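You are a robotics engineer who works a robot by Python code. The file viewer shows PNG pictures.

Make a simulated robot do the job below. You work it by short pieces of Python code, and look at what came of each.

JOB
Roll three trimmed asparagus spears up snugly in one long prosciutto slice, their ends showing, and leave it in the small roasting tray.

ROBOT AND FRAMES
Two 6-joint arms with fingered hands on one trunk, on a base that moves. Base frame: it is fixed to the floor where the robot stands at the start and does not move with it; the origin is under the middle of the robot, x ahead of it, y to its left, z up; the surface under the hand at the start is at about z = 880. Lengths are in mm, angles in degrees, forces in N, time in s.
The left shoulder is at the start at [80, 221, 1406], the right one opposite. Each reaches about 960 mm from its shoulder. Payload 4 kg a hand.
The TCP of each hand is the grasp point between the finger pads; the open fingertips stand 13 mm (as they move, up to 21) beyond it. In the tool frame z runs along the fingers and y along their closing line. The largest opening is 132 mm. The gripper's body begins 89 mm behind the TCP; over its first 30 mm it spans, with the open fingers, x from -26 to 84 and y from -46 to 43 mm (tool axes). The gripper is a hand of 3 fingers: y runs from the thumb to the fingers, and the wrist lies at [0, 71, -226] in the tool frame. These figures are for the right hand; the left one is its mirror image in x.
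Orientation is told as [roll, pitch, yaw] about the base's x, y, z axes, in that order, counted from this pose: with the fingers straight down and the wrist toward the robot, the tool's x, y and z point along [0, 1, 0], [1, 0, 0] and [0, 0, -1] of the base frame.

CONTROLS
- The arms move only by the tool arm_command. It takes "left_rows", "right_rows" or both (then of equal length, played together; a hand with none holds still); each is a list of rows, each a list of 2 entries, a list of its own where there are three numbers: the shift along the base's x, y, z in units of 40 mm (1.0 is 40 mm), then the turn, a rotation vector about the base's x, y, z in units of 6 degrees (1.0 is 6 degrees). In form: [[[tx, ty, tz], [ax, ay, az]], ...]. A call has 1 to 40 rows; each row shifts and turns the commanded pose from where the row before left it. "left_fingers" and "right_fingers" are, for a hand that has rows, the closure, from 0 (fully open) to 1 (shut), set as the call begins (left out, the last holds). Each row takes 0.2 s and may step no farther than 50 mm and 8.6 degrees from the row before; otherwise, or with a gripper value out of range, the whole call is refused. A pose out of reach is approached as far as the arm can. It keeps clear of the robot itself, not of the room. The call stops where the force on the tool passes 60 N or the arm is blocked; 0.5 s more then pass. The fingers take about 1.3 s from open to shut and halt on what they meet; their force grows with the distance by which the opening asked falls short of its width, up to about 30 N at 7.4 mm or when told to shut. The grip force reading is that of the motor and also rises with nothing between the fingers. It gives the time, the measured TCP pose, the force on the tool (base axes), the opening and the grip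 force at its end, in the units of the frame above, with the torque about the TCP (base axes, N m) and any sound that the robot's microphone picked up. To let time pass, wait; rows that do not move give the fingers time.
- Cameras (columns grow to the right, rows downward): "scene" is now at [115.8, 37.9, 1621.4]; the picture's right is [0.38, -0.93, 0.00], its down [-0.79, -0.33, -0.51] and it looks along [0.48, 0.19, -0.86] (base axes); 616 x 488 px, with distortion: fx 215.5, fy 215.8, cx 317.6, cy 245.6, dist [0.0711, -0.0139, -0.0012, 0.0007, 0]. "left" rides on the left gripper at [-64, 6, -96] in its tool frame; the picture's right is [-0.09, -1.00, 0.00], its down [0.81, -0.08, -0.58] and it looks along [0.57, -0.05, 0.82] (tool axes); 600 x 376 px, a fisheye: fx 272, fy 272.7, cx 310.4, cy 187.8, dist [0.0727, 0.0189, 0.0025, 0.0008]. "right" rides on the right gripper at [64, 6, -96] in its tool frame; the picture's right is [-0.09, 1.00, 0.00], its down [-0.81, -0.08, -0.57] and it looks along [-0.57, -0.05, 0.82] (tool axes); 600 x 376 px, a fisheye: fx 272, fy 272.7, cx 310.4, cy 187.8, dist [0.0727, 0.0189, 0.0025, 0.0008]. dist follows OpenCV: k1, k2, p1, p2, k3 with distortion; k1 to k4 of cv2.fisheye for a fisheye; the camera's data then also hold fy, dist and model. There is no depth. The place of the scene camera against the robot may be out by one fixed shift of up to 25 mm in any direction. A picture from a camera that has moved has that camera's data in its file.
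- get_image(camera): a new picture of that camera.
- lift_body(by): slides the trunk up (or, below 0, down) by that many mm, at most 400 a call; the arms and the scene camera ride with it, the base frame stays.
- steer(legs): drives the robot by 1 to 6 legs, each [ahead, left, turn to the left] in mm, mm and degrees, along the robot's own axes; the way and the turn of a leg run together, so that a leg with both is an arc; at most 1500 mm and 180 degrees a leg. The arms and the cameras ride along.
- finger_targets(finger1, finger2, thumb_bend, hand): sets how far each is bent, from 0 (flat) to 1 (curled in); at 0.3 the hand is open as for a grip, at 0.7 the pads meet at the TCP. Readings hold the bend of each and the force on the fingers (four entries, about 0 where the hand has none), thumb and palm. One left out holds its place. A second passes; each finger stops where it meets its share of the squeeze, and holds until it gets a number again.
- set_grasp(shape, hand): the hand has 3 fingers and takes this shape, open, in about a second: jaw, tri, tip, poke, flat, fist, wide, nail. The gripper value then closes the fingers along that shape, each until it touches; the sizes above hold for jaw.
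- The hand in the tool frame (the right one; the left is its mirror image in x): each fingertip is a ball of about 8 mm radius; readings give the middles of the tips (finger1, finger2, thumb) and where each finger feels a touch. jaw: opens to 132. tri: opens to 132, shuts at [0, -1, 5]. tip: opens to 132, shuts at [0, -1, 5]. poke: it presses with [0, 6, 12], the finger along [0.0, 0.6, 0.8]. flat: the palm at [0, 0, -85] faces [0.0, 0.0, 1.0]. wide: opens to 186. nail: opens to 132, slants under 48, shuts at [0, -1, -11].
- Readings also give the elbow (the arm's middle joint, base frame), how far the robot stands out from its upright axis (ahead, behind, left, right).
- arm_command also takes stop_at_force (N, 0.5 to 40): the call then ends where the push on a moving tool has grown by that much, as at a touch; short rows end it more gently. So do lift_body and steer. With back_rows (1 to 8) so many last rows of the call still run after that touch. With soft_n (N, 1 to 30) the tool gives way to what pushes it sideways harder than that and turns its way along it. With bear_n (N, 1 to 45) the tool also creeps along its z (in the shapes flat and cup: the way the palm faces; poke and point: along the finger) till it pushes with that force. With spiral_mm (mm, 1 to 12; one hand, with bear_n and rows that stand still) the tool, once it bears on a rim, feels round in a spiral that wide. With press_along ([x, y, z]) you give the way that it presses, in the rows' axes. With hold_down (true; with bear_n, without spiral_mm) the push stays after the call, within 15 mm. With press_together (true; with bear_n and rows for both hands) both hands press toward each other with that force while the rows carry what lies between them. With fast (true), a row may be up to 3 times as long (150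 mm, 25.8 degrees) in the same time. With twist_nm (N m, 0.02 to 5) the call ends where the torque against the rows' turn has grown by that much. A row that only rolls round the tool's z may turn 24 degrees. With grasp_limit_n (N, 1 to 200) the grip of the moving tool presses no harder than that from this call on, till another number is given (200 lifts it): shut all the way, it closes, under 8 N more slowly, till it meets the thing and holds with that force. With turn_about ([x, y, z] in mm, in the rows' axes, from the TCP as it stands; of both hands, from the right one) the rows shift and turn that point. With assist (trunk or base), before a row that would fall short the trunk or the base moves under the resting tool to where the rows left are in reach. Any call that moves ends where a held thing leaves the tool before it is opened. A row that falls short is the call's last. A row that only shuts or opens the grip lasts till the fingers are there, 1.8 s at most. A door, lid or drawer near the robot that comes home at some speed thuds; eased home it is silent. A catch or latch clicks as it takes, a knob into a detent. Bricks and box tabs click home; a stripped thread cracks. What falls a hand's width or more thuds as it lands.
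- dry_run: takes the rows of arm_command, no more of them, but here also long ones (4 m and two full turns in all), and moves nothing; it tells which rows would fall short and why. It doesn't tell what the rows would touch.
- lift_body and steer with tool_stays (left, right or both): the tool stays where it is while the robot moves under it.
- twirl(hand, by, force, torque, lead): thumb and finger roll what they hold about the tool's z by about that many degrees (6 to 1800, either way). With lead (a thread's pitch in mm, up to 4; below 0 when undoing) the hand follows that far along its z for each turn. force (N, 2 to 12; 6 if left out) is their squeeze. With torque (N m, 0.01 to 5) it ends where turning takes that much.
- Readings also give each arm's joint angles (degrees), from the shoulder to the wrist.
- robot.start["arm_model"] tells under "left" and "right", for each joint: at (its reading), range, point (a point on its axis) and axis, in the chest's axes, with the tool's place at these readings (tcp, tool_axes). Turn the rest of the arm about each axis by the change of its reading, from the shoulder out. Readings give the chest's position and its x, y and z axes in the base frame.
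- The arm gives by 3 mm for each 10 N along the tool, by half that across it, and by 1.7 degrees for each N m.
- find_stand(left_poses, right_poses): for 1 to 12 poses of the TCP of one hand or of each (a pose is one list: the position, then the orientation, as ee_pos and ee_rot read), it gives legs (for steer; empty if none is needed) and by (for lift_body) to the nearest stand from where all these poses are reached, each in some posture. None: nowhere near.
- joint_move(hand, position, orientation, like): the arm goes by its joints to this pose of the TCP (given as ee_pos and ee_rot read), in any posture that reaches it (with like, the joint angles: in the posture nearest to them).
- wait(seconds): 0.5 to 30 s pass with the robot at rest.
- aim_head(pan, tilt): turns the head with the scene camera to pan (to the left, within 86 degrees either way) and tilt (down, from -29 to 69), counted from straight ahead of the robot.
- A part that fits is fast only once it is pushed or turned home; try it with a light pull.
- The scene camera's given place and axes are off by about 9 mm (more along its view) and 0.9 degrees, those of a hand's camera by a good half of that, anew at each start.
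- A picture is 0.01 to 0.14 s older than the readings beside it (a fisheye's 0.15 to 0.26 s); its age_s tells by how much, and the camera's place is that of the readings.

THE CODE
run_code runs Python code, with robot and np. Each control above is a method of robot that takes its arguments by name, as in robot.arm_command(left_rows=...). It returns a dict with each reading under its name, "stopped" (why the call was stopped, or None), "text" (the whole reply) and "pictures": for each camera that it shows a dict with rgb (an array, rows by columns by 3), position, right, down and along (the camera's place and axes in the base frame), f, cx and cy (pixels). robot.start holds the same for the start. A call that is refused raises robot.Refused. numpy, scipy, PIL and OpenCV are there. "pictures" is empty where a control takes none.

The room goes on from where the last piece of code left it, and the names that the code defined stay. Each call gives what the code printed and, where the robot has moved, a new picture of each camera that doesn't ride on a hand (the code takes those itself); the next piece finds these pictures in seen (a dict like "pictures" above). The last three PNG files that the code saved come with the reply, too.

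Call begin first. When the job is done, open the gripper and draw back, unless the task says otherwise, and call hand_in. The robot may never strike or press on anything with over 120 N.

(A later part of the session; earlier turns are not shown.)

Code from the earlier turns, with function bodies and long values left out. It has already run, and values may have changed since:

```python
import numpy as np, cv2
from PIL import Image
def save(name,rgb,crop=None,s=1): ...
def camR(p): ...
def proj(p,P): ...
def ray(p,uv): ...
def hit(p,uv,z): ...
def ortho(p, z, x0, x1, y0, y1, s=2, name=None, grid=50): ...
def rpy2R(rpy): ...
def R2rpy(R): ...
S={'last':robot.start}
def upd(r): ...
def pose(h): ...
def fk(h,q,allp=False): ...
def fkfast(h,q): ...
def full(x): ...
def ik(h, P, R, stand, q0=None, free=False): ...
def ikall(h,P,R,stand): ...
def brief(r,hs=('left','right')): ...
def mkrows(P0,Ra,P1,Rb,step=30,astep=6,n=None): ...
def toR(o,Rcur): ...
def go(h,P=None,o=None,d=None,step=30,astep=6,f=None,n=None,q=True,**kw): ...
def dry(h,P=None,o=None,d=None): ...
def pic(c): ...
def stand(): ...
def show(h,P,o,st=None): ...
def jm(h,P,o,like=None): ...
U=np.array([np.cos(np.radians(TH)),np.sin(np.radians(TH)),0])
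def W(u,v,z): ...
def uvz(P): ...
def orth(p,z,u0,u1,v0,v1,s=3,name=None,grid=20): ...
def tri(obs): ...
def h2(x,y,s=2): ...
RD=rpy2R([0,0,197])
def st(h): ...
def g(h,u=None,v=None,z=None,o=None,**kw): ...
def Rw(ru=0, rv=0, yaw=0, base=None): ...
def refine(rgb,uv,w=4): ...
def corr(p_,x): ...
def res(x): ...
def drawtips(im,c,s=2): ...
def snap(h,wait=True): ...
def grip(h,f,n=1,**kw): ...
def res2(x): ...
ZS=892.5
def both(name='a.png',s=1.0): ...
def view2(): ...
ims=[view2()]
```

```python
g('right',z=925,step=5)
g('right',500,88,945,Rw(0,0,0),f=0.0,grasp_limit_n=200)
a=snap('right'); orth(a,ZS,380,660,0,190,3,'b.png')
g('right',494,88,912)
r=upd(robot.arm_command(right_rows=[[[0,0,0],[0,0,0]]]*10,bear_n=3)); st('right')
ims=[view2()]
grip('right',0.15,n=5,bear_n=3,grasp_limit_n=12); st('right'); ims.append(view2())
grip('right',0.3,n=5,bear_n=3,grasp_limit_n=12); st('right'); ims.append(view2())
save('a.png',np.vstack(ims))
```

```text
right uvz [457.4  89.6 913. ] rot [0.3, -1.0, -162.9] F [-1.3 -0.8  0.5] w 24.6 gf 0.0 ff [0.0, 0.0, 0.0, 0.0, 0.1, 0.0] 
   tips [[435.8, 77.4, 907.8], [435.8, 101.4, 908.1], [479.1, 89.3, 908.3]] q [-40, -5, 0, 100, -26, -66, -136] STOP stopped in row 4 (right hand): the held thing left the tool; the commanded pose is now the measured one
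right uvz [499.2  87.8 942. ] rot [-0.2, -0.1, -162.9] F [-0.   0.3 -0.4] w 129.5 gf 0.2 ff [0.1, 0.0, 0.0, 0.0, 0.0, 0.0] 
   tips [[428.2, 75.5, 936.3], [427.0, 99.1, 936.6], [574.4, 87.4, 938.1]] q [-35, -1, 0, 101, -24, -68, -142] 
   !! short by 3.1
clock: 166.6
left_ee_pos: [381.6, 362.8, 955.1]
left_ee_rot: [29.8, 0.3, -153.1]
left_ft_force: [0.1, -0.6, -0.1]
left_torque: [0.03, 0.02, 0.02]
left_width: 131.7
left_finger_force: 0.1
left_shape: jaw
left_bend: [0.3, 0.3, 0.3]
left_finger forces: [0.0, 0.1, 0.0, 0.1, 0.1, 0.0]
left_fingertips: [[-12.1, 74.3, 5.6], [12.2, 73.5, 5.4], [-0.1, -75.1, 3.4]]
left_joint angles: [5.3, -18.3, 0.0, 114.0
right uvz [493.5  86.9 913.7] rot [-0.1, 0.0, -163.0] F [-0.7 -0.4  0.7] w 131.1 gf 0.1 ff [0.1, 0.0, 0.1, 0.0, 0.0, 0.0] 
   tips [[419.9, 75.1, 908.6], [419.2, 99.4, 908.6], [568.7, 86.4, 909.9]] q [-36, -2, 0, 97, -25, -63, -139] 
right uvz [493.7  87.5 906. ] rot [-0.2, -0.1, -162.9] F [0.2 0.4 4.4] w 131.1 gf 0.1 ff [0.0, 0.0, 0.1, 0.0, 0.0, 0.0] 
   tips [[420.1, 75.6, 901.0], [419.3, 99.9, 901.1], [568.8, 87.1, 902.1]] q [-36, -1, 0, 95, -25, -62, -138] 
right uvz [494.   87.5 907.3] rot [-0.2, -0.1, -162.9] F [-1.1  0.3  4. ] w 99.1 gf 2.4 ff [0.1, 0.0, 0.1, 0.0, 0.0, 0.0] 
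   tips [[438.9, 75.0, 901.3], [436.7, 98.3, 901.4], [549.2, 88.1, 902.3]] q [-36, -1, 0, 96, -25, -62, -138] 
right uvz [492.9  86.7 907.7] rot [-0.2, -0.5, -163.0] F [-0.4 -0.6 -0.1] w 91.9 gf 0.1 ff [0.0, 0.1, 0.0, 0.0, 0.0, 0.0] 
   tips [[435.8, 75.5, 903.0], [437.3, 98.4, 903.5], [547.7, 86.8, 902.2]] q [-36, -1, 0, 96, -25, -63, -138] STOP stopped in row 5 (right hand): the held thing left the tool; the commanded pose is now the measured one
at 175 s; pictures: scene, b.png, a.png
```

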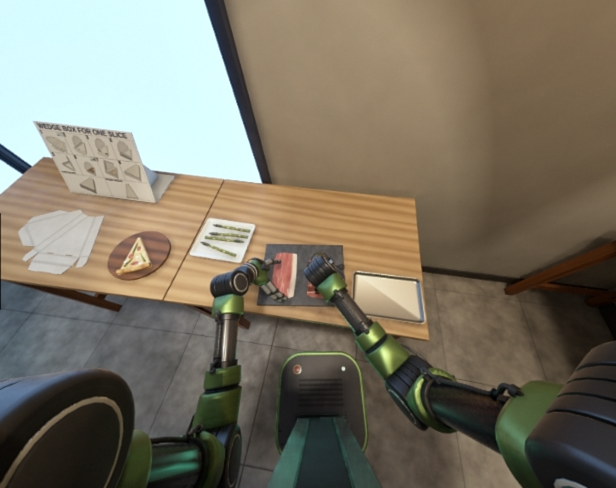

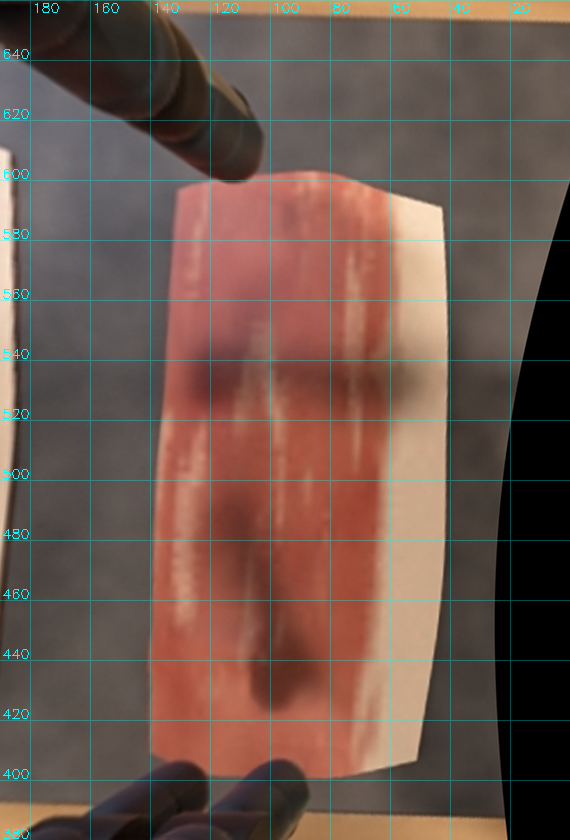

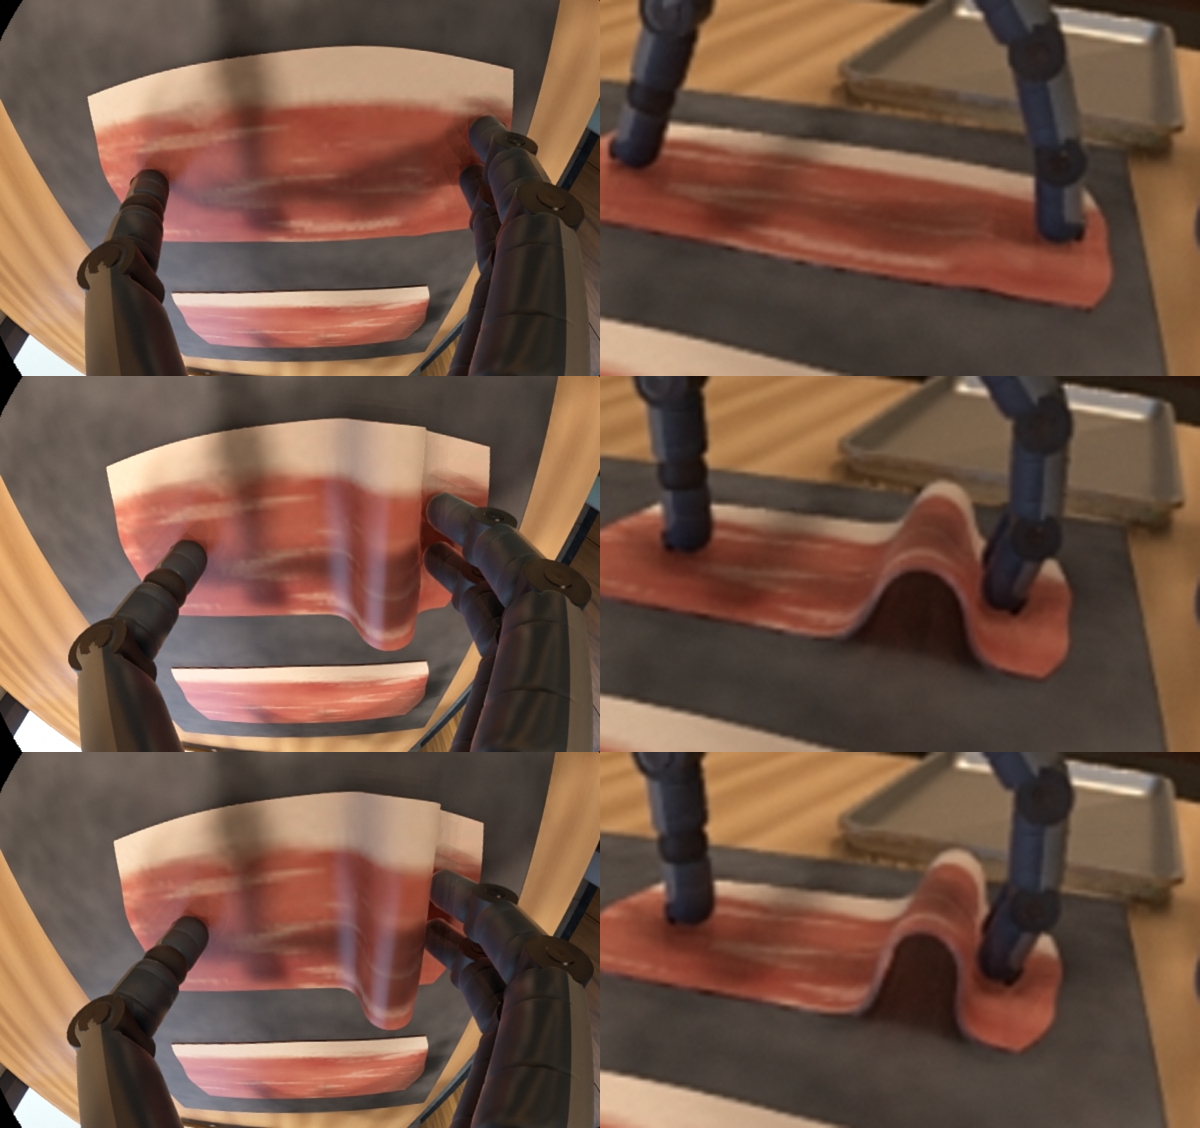

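```python
ims=[]
for f,u in ((0.45,481),(0.6,471),(0.75,462)):
    g('right',u,87,908,Rw(0,-1.5,0),f=f,n=3,grasp_limit_n=12)
ims.append(view2())
g('right',462,87,912,RD,f=1.0,n=8,grasp_limit_n=4); ims.append(view2()); st('right')
save('a.png',np.vstack(ims))
```

```text
right uvz [482.8  87.7 909. ] rot [-0.1, 1.2, -162.9] F [ 1.1 -0.9  3.3] w 70.3 gf 0.1 ff [0.0, 0.0, 0.0, 0.0, 0.1, 0.0] 
   tips [[440.4, 75.2, 903.4], [439.7, 99.8, 903.2], [527.8, 88.9, 905.5]] q [-38, -3, 0, 98, -27, -62, -136] 
right uvz [468.7  86.6 907.9] rot [-0.1, 1.3, -162.9] F [0.2 1.  4.1] w 48.9 gf 0.0 ff [0.0, 0.0, 0.0, 0.1, 0.0, 0.0] 
   tips [[436.2, 74.6, 903.2], [435.3, 98.6, 902.0], [500.1, 86.8, 904.2]] q [-39, -5, 0, 99, -28, -63, -135] 
right uvz [462.3  87.7 907.6] rot [0.2, 1.6, -163.3] F [-1.6 -0.5  3.5] w 33.1 gf 0.2 ff [0.0, 0.1, 0.1, 0.0, 0.0, 0.1] 
   tips [[437.6, 76.2, 901.1], [437.6, 100.0, 901.8], [484.3, 86.8, 905.2]] q [-40, -6, 0, 100, -29, -63, -133] 
right uvz [462.5  85.9 911.6] rot [0.2, 0.0, -162.8] F [0.  0.4 0.2] w 0.0 gf 4.3 ff [0.0, 0.1, 0.1, 0.0, 0.0, 0.0] 
   tips [[456.3, 73.8, 904.6], [456.2, 97.5, 905.0], [471.6, 86.0, 906.1]] q [-39, -5, 0, 100, -27, -65, -136] 
right uvz [462.6  85.9 911.6] rot [0.2, 0.0, -162.8] F [ 0.1 -0.1  0.3] w 0.0 gf 4.0 ff [0.1, 0.0, 0.1, 0.0, 0.0, 0.0] 
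   tips [[456.4, 73.7, 904.6], [455.0, 97.7, 904.4], [471.7, 86.0, 906.1]] q [-39, -5, 0, 100, -27, -65, -136]
at 182 s; pictures: scene, a.png
```

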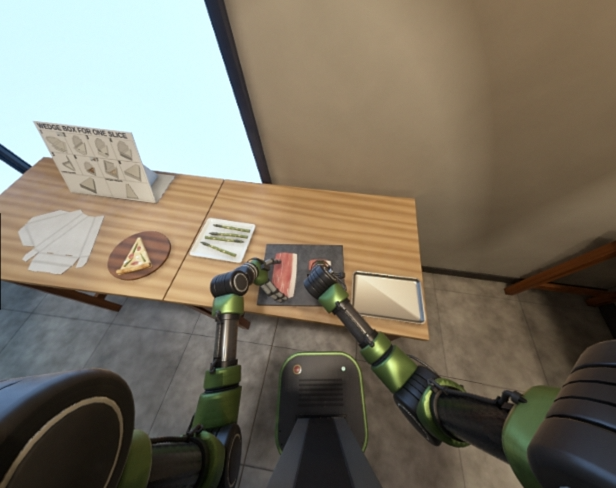

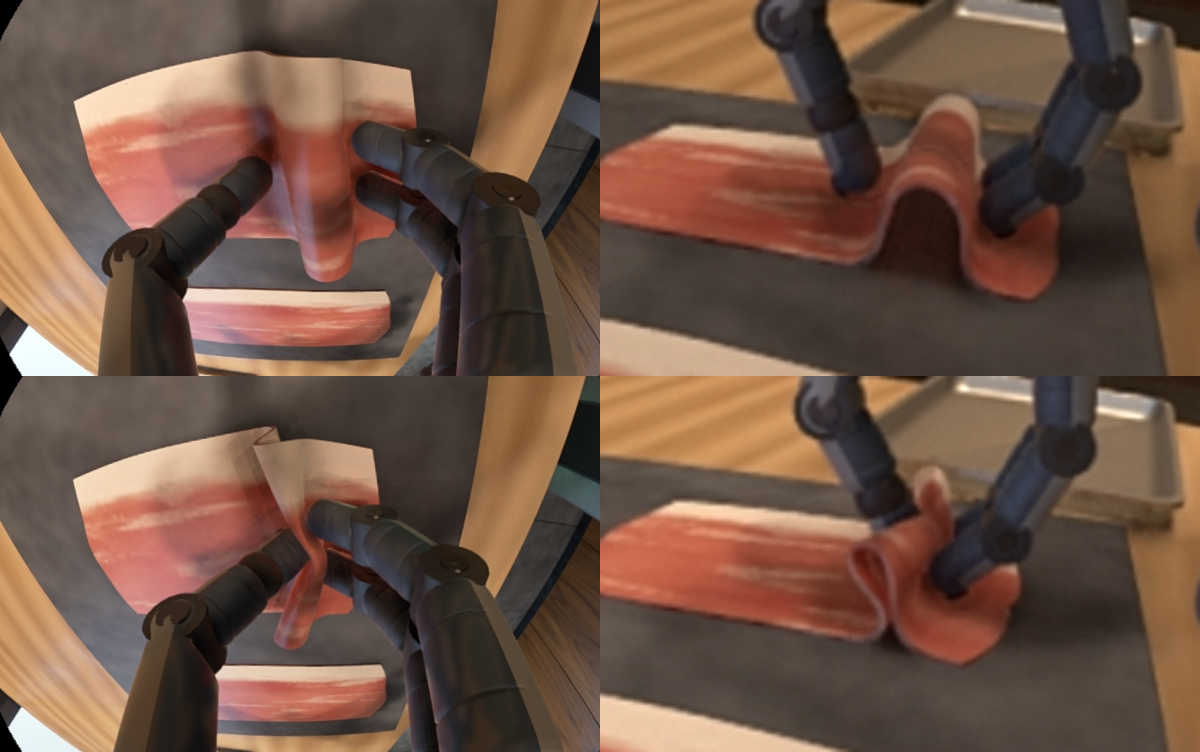

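```python
ims=[]
g('right',472,87,945,step=5); ims.append(view2())
g('right',462,87,914,step=5)
grip('right',0.6,n=5); st('right'); ims.append(view2())
g('right',462,87,950,step=8); upd(robot.wait(seconds=1)); ims.append(view2())
save('a.png',np.vstack(ims))
```

```text
right uvz [471.2  86.8 943.9] rot [0.2, 0.0, -162.8] F [ 0.4 -0.5 -0.3] w 0.0 gf 4.3 ff [0.0, 0.1, 0.1, 0.0, 0.0, 0.1] 
   tips [[464.9, 74.7, 936.9], [463.5, 98.7, 936.7], [480.3, 86.9, 938.4]] q [-38, -4, 0, 105, -26, -69, -139] 
right uvz [462.7  87.6 915.5] rot [0.3, 0.0, -162.8] F [-0.  -0.7  1.5] w 0.0 gf 4.0 ff [0.0, 0.0, 0.0, 0.0, 0.1, 0.1] 
   tips [[456.5, 75.5, 908.6], [455.1, 99.5, 908.2], [470.5, 87.7, 909.1]] q [-39, -5, 0, 101, -27, -65, -136] 
right uvz [462.2  87.  914.3] rot [0.2, 0.0, -162.8] F [-0.4 -0.2 -1.2] w 53.2 gf 0.1 ff [0.1, 0.0, 0.0, 0.1, 0.0, 0.0] 
   tips [[427.3, 74.4, 908.6], [428.1, 98.8, 909.6], [498.5, 87.3, 910.1]] q [-39, -5, 0, 101, -27, -65, -136] 
right uvz [461.3  86.5 949.7] rot [0.2, 0.0, -162.8] F [-0.6  0.1 -0.8] w 53.2 gf 0.0 ff [0.0, 0.1, 0.0, 0.0, 0.0, 0.0] 
   tips [[426.3, 74.0, 944.0], [427.1, 98.4, 945.0], [497.6, 86.8, 945.5]] q [-39, -5, 0, 106, -26, -70, -139]
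at 192 s; pictures: scene, a.png
```

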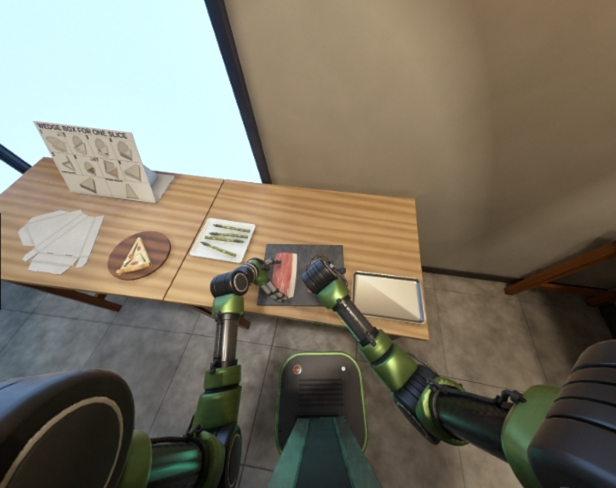

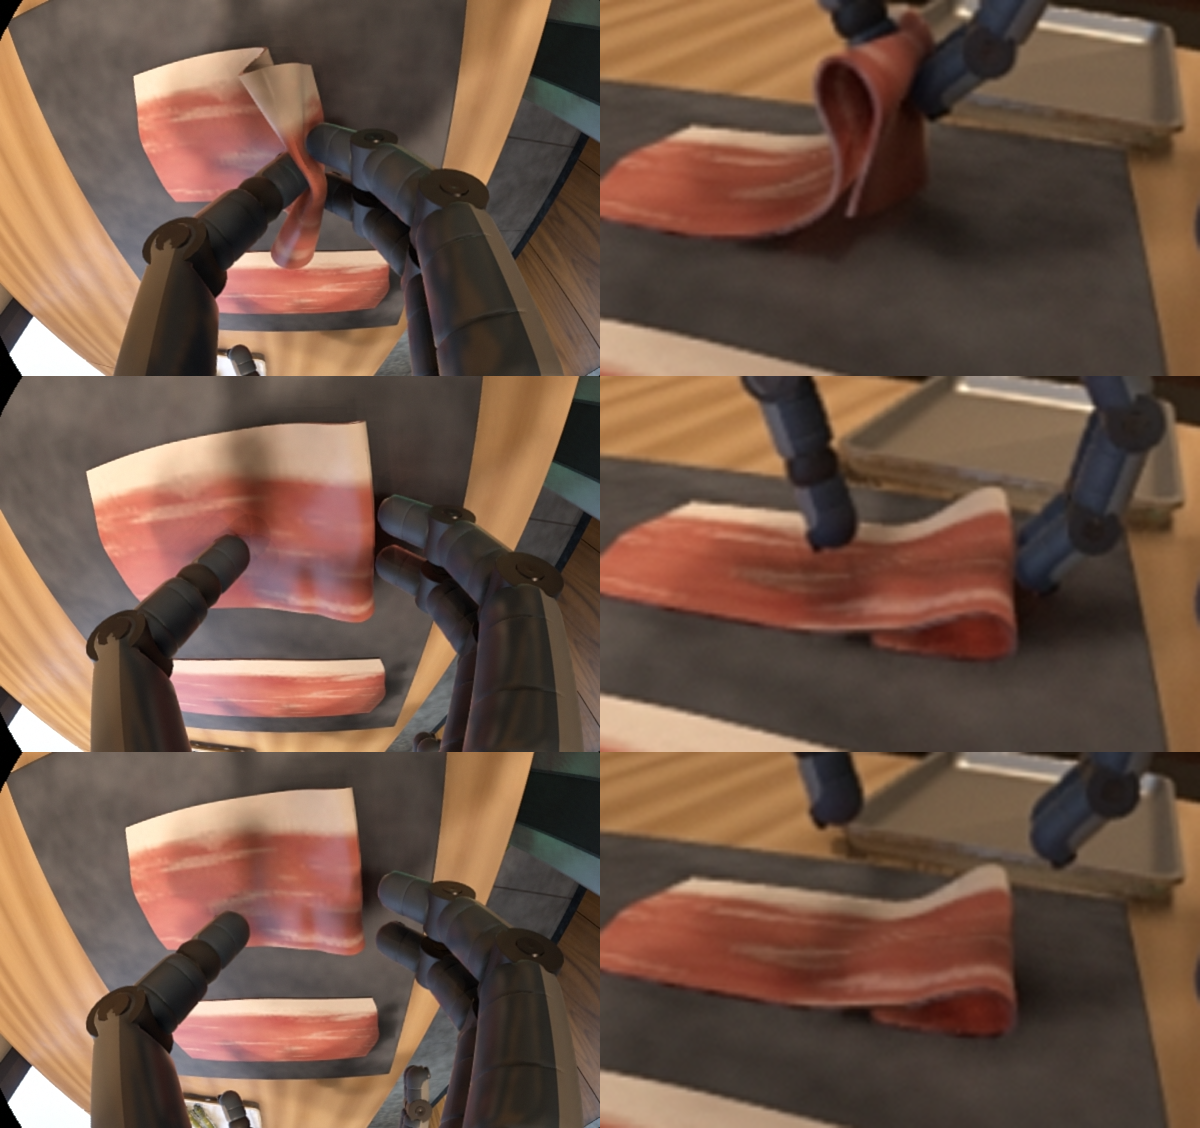

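```python
g('right',510,70,975,RD,f=0.0,grasp_limit_n=200,quiet=True)
a=snap('right'); orth(a,ZS,380,670,0,190,3,'b.png')
r=upd(robot.steer(legs=[[50,0,0]])); print(stand(),uvz([stand()[0],stand()[1],0]))
def ft(h,f1=None,f2=None,th=None):
    k={}
    if f1 is not None: k['finger1']=float(f1)
    if f2 is not None: k['finger2']=float(f2)
    if th is not None: k['thumb_bend']=float(th)
    return upd(robot.finger_targets(hand=h,**k))
ft('right',.3,.3,.1)
show('right',W(710,88,905),RD); st('right'); st('left')
```

```text
(61.1, 111.1, 17.5, 1522.5) [90.91271698 88.38154723  0.        ]
right [653. 292. 905.] [   0.    0. -163.] [([-25, 22, 0, 65, -21, -51, -147], 25), ([-25, 22, 0, 65, 159, 51, 33], 5), ([-25, 72, 0, -40, -109, -17, -51], -42)]
right uvz [560.9  71.2 974.9] rot [-0.2, 0.3, -163.3] F [0.1 0.1 0.2] w 155.5 gf 0.1 ff [0.0, 0.1, 0.0, 0.0, 0.1, 0.0] 
   tips [[487.0, 59.5, 968.7], [486.4, 83.8, 969.5], [655.6, 70.8, 981.6]] q [-32, 0, 0, 106, -22, -71, -146] 
left uvz [521.1 236.3 954.1] rot [29.9, 0.2, -153.2] F [ 0.2  0.4 -0.1] w 131.7 gf 0.0 ff [0.1, 0.0, 0.0, 0.0, 0.0, 0.0] 
   tips [[446.7, 231.2, 943.0], [451.0, 210.7, 955.2], [595.4, 247.5, 951.4]] q [5, -18, 0, 114, 25, -53, -172]
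at 196 s; pictures: scene, b.png
```

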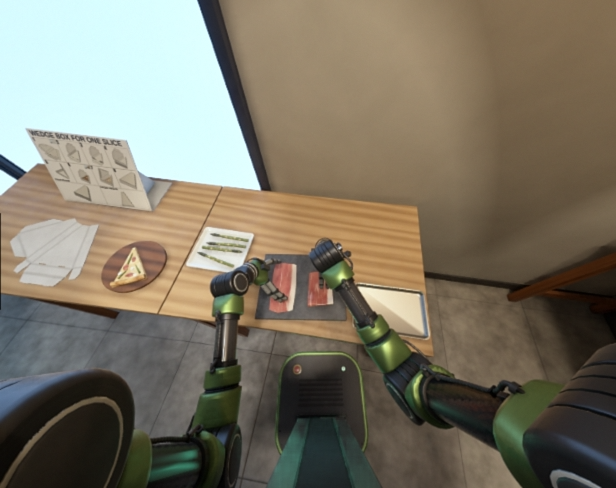

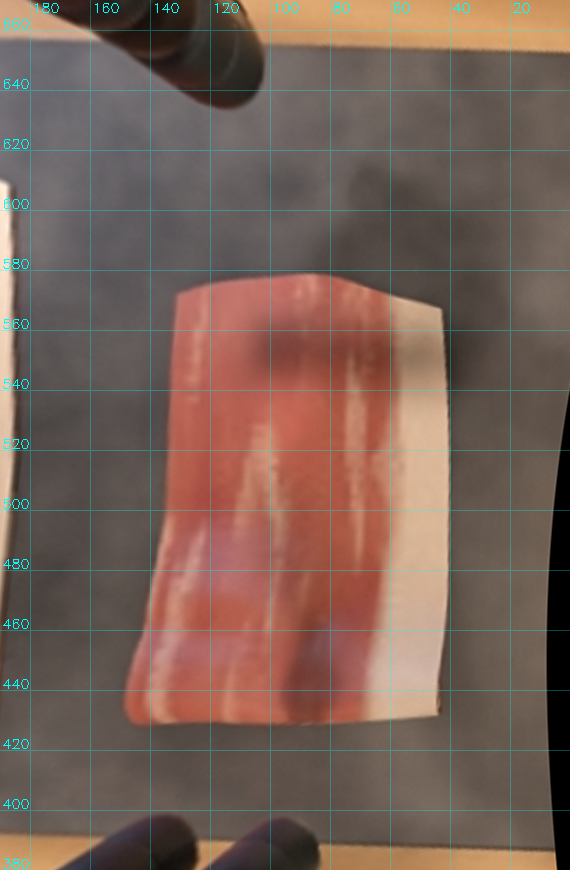

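```python
def view2(box=(220,120,420,245)):
    a=snap('right'); b=snap('left',False); S['R'],S['L']=a,b
    return np.hstack([a['rgb'],cv2.resize(b['rgb'][::-1,::-1][box[1]:box[3],box[0]:box[2]],(600,376),interpolation=cv2.INTER_CUBIC)])
BOX=(180,110,440,273)
g('right',629,87,930,RD,quiet=True)
g('right',z=909,quiet=True)
r=upd(robot.arm_command(right_rows=[[[0,0,0],[0,0,0]]]*8,bear_n=2)); st('right')
ims=[]
for i in range(2):
    r=go('right',d=U*33,n=8,bear_n=2,q=False); st('right'); ims.append(view2(BOX))
save('a.png',np.vstack(ims))
```

```text
right uvz [628.4  87.2 906.2] rot [-0.1, -0.3, -163.1] F [ 0.4 -0.5  2.8] w 155.7 gf 0.2 ff [0.0, 0.0, 0.0, 0.1, 0.1, 0.0] 
   tips [[553.7, 75.9, 901.7], [553.8, 99.5, 901.5], [723.2, 87.1, 911.9]] q [-29, 10, 0, 82, -22, -58, -144] 
right uvz [659.7  86.3 906.3] rot [-0.2, -0.3, -163.2] F [-0.9 -0.1  2.8] w 157.3 gf 0.1 ff [0.0, 0.0, 0.0, 0.1, 0.0, 0.0] 
   tips [[584.2, 74.4, 901.6], [584.8, 98.2, 901.5], [754.4, 86.1, 912.0]] q [-27, 14, 0, 76, -21, -56, -146] 
right uvz [692.6  87.  904.3] rot [-0.2, -0.4, -163.1] F [-2.   0.7  1.8] w 157.2 gf 0.2 ff [0.1, 0.0, 0.0, 0.0, 0.0, 0.0] 
   tips [[617.1, 75.0, 899.7], [617.7, 98.8, 899.7], [787.3, 86.9, 909.8]] q [-26, 19, 0, 69, -20, -53, -147]
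at 205 s; pictures: scene, a.png
```

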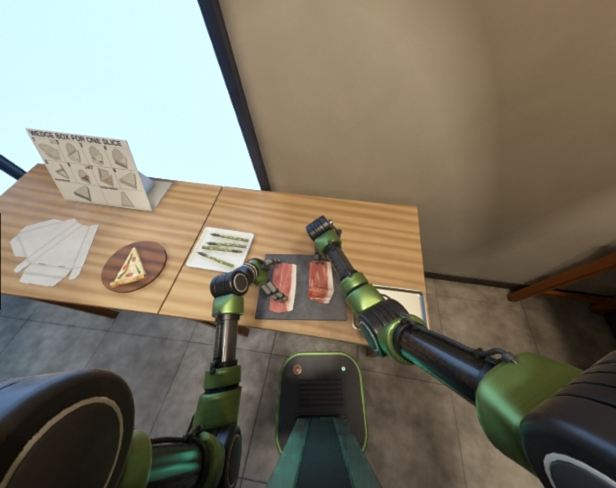

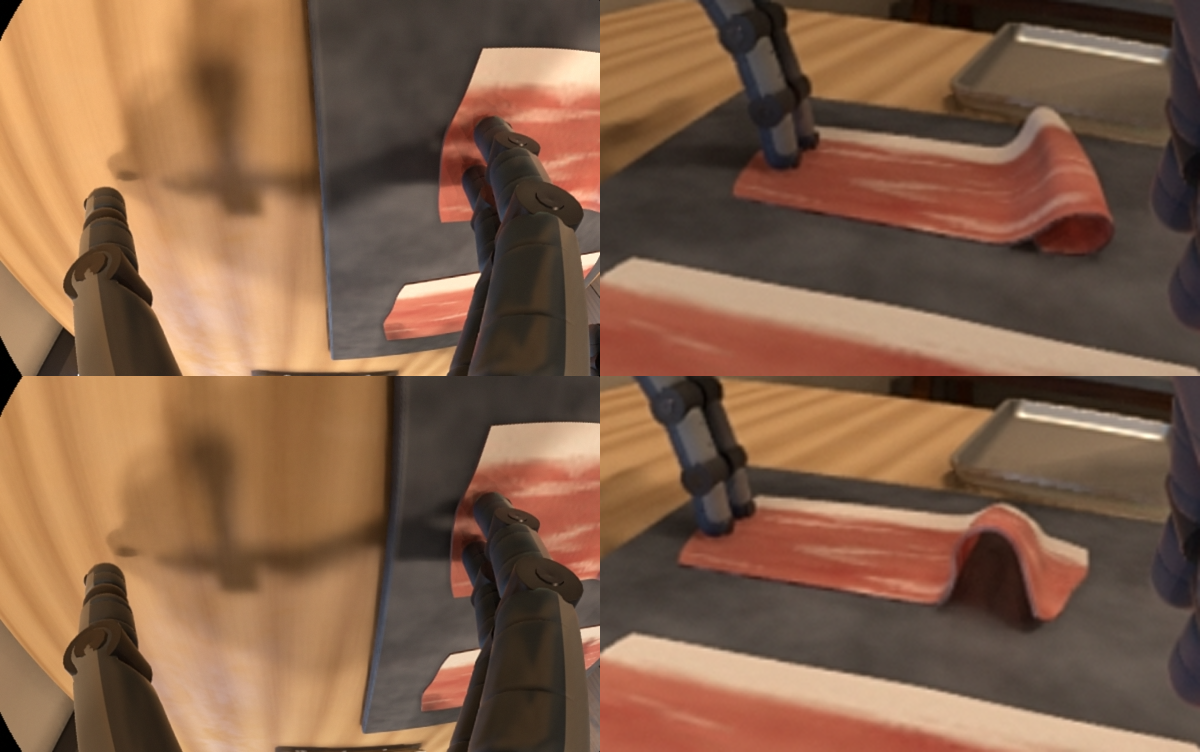

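```python
r=go('right',d=U*20,n=6,bear_n=1.5,q=False); st('right'); im1=view2(BOX)
g('right',z=935,quiet=True)
g('right',555,70,975,RD,f=0.0,quiet=True)
a=snap('right'); orth(a,ZS,380,680,0,190,2.5,'b.png')
save('a.png',np.vstack([im1,view2(BOX)]))
```

```text
right uvz [712.5  87.3 905.9] rot [-0.2, -0.3, -163.1] F [-1.  -0.2  1.6] w 157.0 gf 0.0 ff [0.0, 0.0, 0.0, 0.1, 0.0, 0.0] 
   tips [[637.0, 75.3, 901.2], [637.6, 99.1, 901.1], [807.2, 87.2, 911.6]] q [-25, 23, 0, 64, -20, -51, -147]
at 211 s; pictures: scene, b.png, a.png
```

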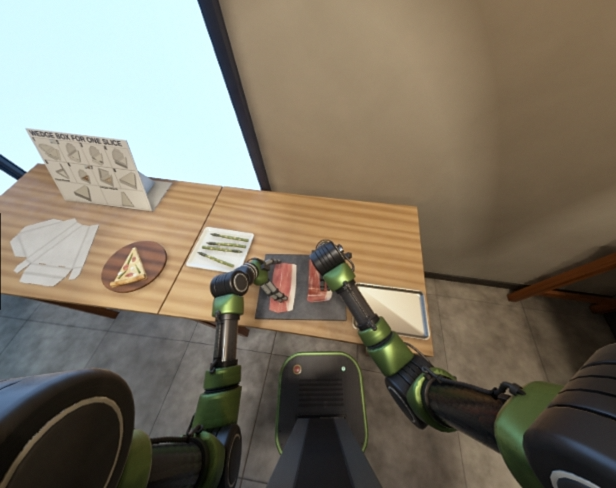

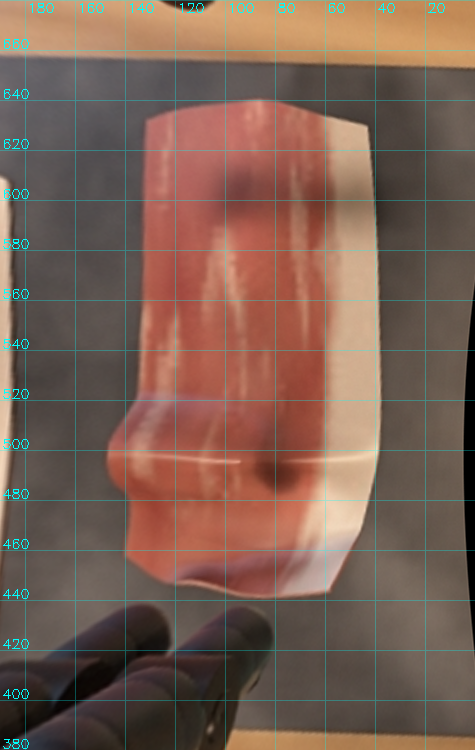

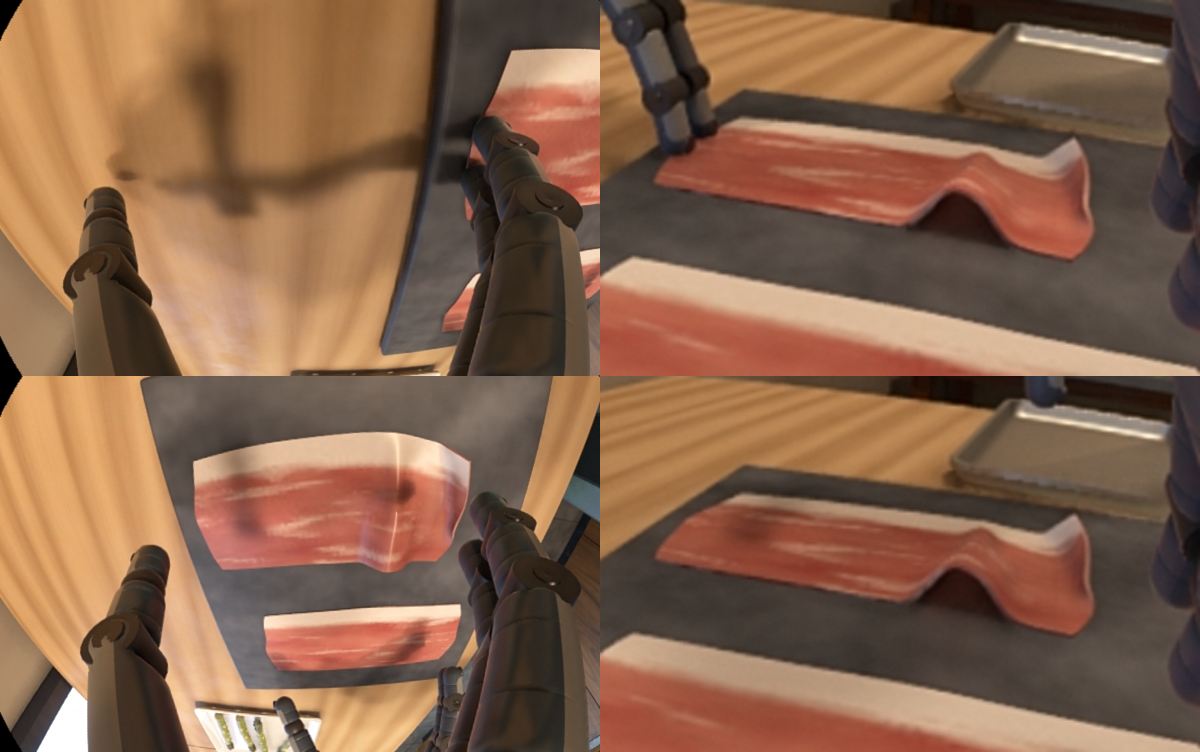

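```python
g('right',440,40,945,Rw(25,0,-10),quiet=True)
g('left',450,200,950,Rw(-35,0,15))
a=snap('right'); b=snap('left',False); S['R'],S['L']=a,b
def up(p_,box,s,name=None,grid=True):
    # picture turned upright (180 deg); box in turned pixels
    im=p_['rgb'][::-1,::-1][box[1]:box[3],box[0]:box[2]]
    im=cv2.resize(im,None,fx=s,fy=s,interpolation=cv2.INTER_CUBIC)
    if name: Image.fromarray(im).save(name)
    return im
def unup(x,y,box,s): return np.array([599-(box[0]+(x+.5)/s-.5),375-(box[1]+(y+.5)/s-.5)])
BR=(170,100,470,290); BL=(150,100,450,290)
up(a,BR,3.5,'a.png'); up(b,BL,3.5,'b.png')
```

```text
left uvz [449.5 199.5 949.8] rot [34.9, 0.3, -147.8] F [ 0.5 -1.2 -0.5] w 131.7 gf 0.0 ff [0.1, 0.1, 0.0, 0.0, 0.0, 0.1] 
   tips [[376.1, 186.5, 937.9], [382.0, 167.6, 952.0], [522.4, 217.4, 947.3]] q [-1, -31, 0, 120, 22, -41, -161]
at 215 s; pictures: scene, a.png, b.png
```

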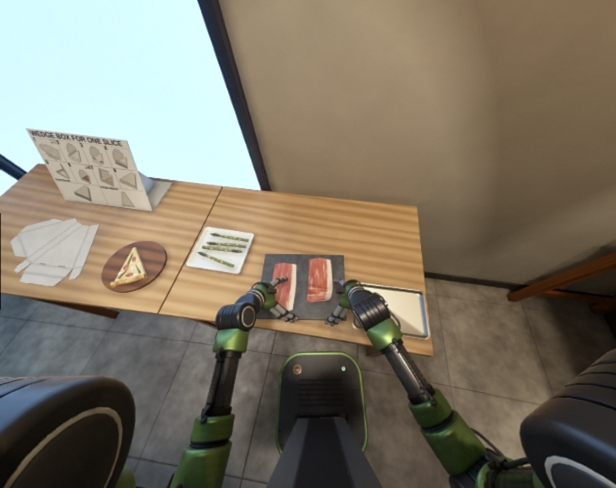

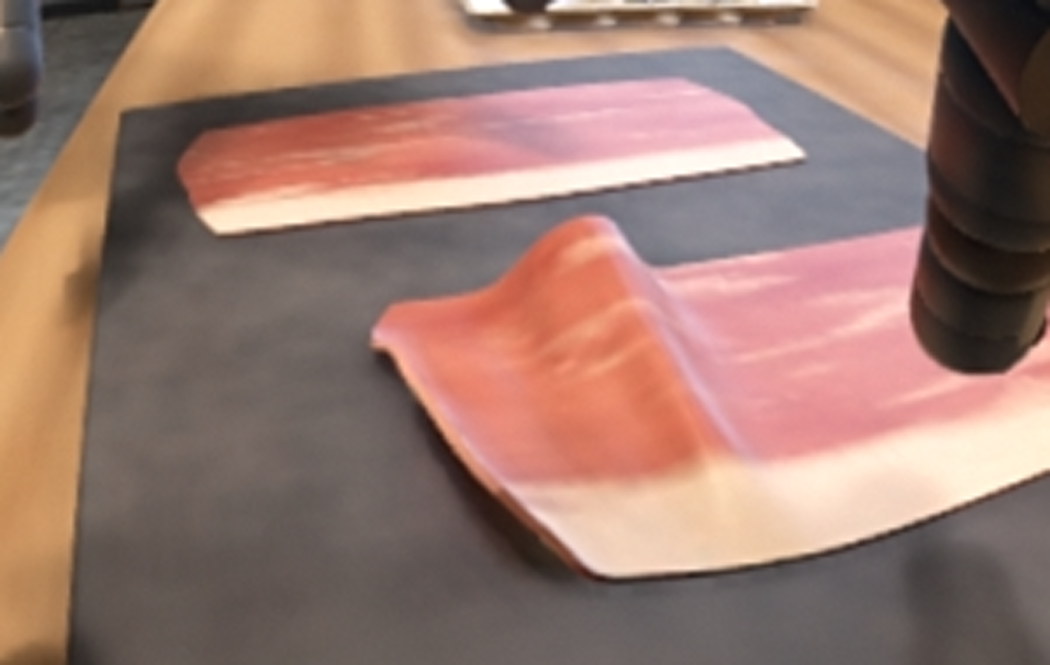

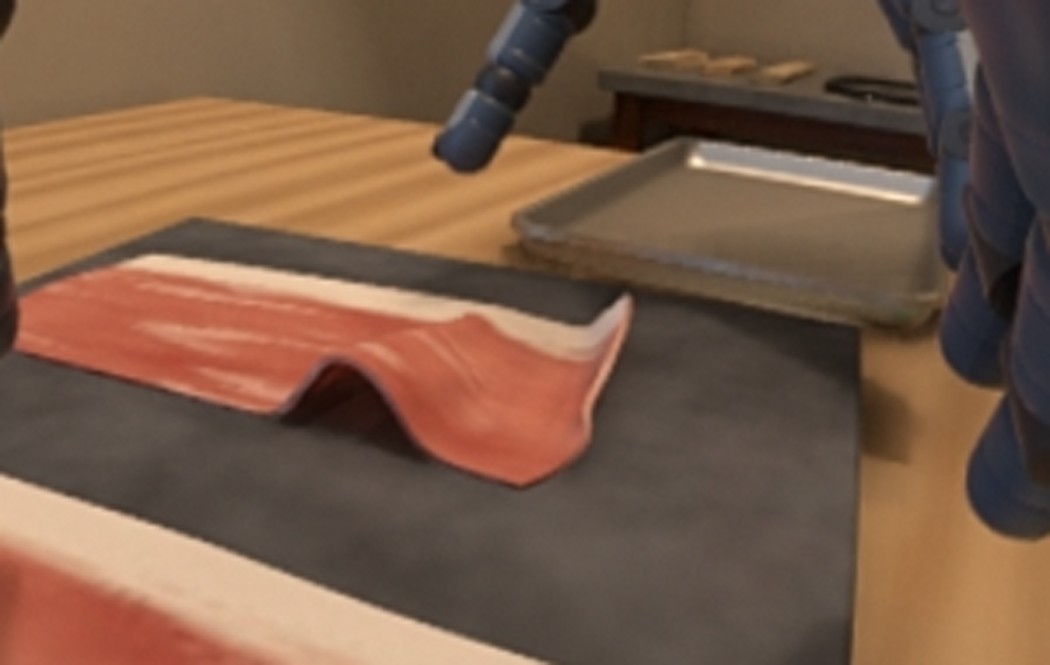

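```python
for n,pa_,pb_ in [('right corner',(603,577),(626,294)),('left corner',(390,304),(523,487)),('kink',(372,344),(588,448)),('ridge left',(594,216),(335,358)),('fat edge',(505,488),(615,335))]:
    X,e=tri([(a,unup(*pa_,BR,3.5)),(b,unup(*pb_,BL,3.5))]); print(n,uvz(X).round(1),e)
```

```text
right corner [462.9  34.3 904.2] [6.6, 3.0]
left corner [460.1 138.1 892.7] [0.7, 0.8]
kink [451.3 119.4 894.8] [1.3, 1.3]
ridge left [507.4 130.9 910.4] [0.6, 0.6]
fat edge [459.2  61.1 900.3] [3.5, 2.1]
at 215 s; pictures: none, as the robot has not moved
```

```python
g('left',500,240,955,Rw(-30,0,12),quiet=True)
g('right',520,88,965,RD,quiet=True)
ft('right',.3,.3,.1)
ims=[]
for v in (114,66):
    g('right',504+74,v,935,RD,quiet=True)
    g('right',z=909,step=4,quiet=True)
    upd(robot.arm_command(right_rows=[[[0,0,0],[0,0,0]]]*10,bear_n=3)); st('right')
    im=view2(BOX)
    g('right',z=935,step=10,quiet=True)
    ims.append(np.hstack([im[:,600:],view2(BOX)[:,600:]]))
save('a.png',np.vstack(ims))
```

```text
right uvz [578.8 113.4 905.7] rot [-0.1, -0.1, -163.2] F [ 0.7 -1.1  3. ] w 155.8 gf 0.0 ff [0.0, 0.0, 0.0, 0.0, 0.0, 0.0] 
   tips [[503.7, 102.1, 901.1], [504.4, 126.1, 900.6], [674.5, 112.9, 913.8]] q [-36, 5, 0, 88, -26, -62, -137] 
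right uvz [579.4  66.9 905.8] rot [0.2, -0.5, -162.7] F [-0.2 -0.3  2.9] w 155.7 gf 0.1 ff [0.1, 0.1, 0.1, 0.0, 0.0, 0.0] 
   tips [[504.4, 54.9, 901.8], [504.9, 78.9, 901.1], [675.2, 67.3, 913.3]] q [-30, 2, 0, 92, -22, -60, -144]
at 233 s; pictures: scene, a.png
```

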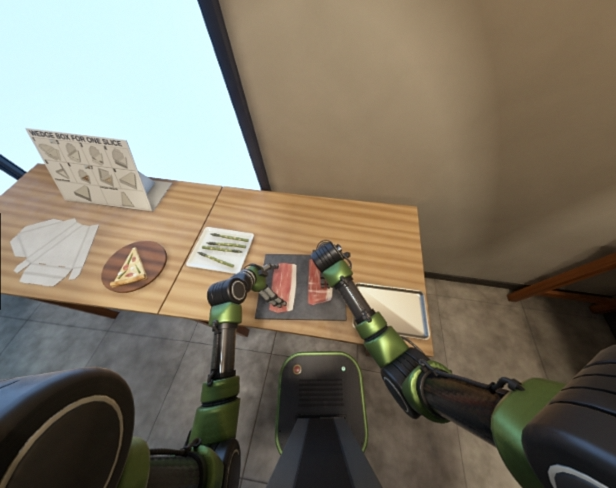

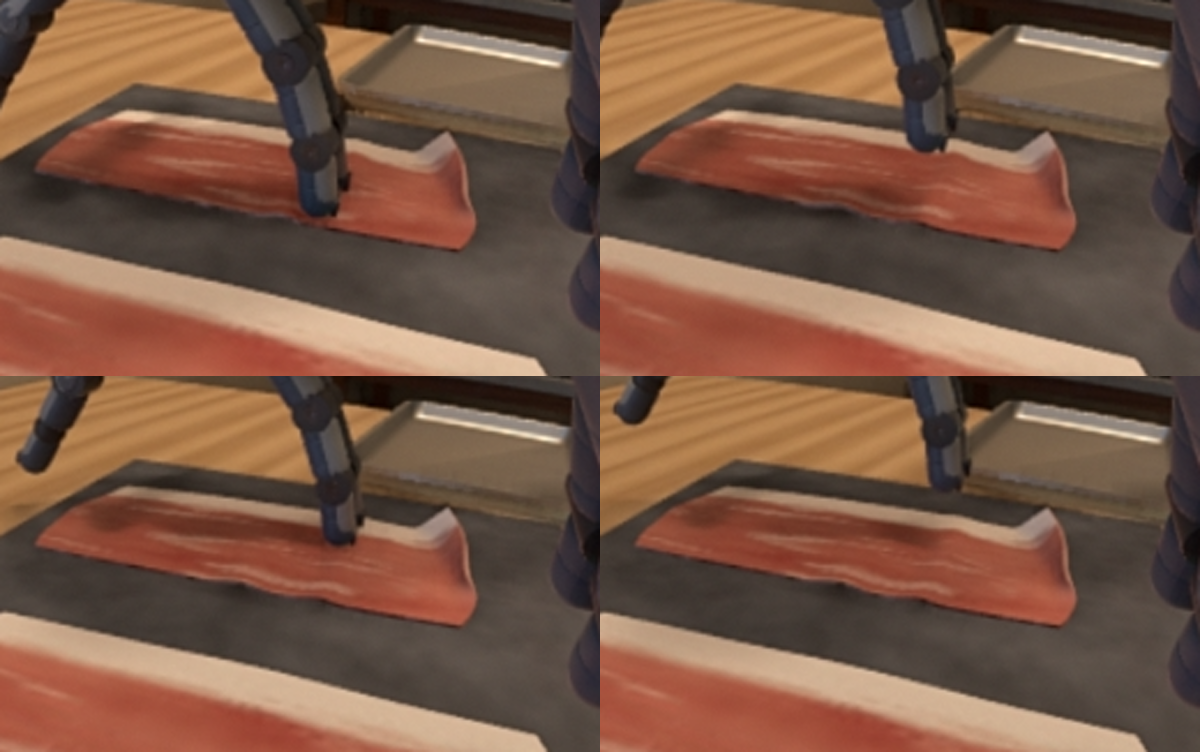

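```python
g('right',470,100,960,Rw(-30,0,0),f=0.0,quiet=True)
a=snap('right'); print(uvz(a['position']))
orth(a,897,400,660,20,160,3.5,'b.png')
g('right',450,60,945,Rw(10,0,-10),quiet=True)
a2=snap('right'); print(uvz(a2['position'])); up(a2,BR,3.5,'a.png')
```

```text
[ 466.27254759   94.62366161 1067.09451334]
[ 432.39934059  -11.16588738 1022.07178887]
at 238 s; pictures: scene, b.png, a.png
```

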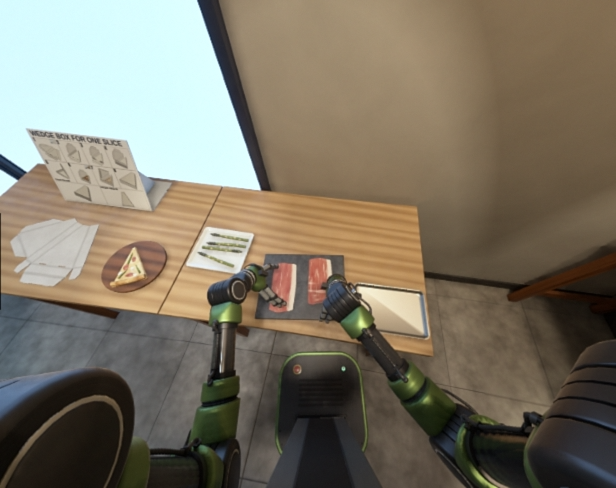

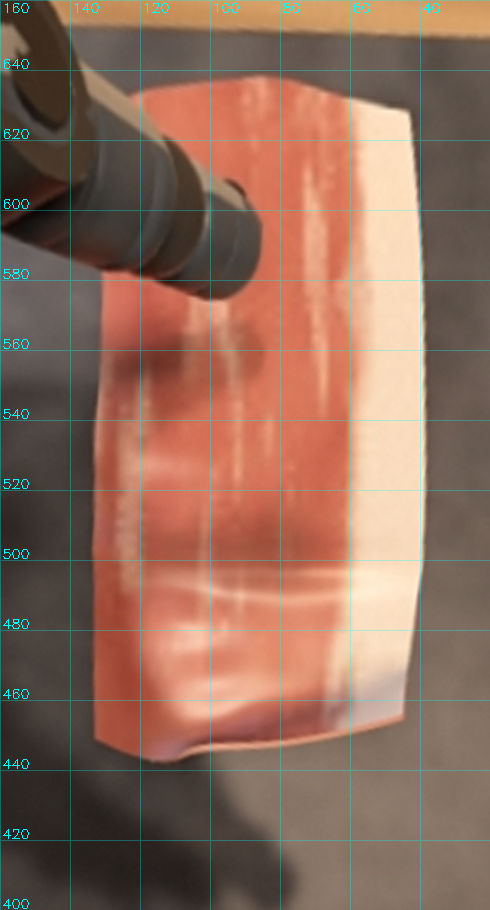

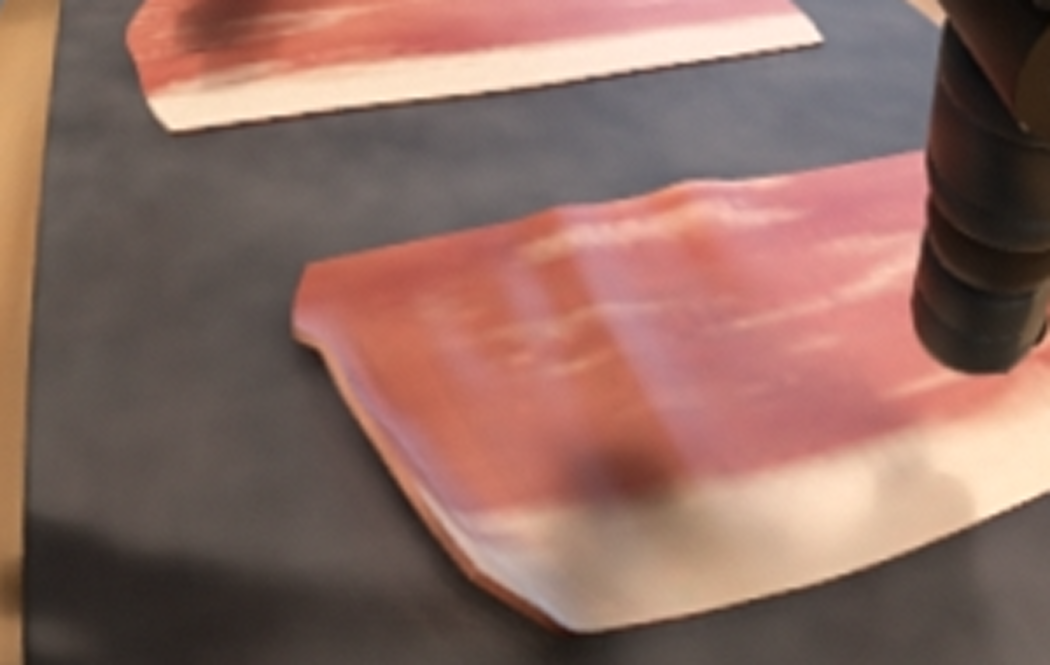

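```python
g('left',480,225,950,Rw(-33,0,14),quiet=True)
g('right',456,74,935,RD,f=0.8,quiet=True)
g('right',456,74,910,quiet=True)
r=g('right',456,74,904,step=1.5,stop_at_force=1.5)
BOX=(220,125,400,238)
ims=[view2(BOX)]
z0=uvz(pose('right')[0])[2]
g('right',464,74,z0+0.7,n=4); ims.append(view2(BOX))
g('right',470,74,z0+3,n=4); ims.append(view2(BOX))
save('a.png',np.vstack(ims))
```

```text
right uvz [454.6  74.9 907.6] rot [0.0, 0.4, -162.8] F [-0.1 -1.1  2.7] w 27.4 gf 0.1 ff [0.0, 0.0, 0.0, 0.0, 0.0, 0.0] 
   tips [[433.5, 63.6, 902.5], [434.0, 86.7, 901.6], [477.0, 74.6, 903.5]] q [-44, -13, 0, 107, -30, -66, -130] STOP stopped in row 5 (right hand): the force on the tool changed by as much as was asked; the commanded pose now lies on the row's line, as far along as the tool got
right uvz [464.8  73.1 907.4] rot [0.0, 0.2, -162.9] F [ 0.4 -1.4  0.5] w 27.3 gf 0.1 ff [0.0, 0.0, 0.1, 0.0, 0.0, 0.0] 
   tips [[443.7, 61.9, 902.3], [444.2, 85.0, 901.4], [488.6, 72.9, 903.1]] q [-43, -12, 0, 106, -29, -65, -131] 
right uvz [470.   74.7 912.2] rot [0.0, 0.2, -162.9] F [ 1.  -0.2 -0.5] w 26.6 gf 0.0 ff [0.0, 0.0, 0.1, 0.0, 0.1, 0.1] 
   tips [[448.9, 63.4, 907.1], [449.4, 86.5, 906.2], [491.8, 75.2, 908.3]] q [-42, -12, 0, 106, -29, -66, -132]
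at 247 s; pictures: scene, a.png
```

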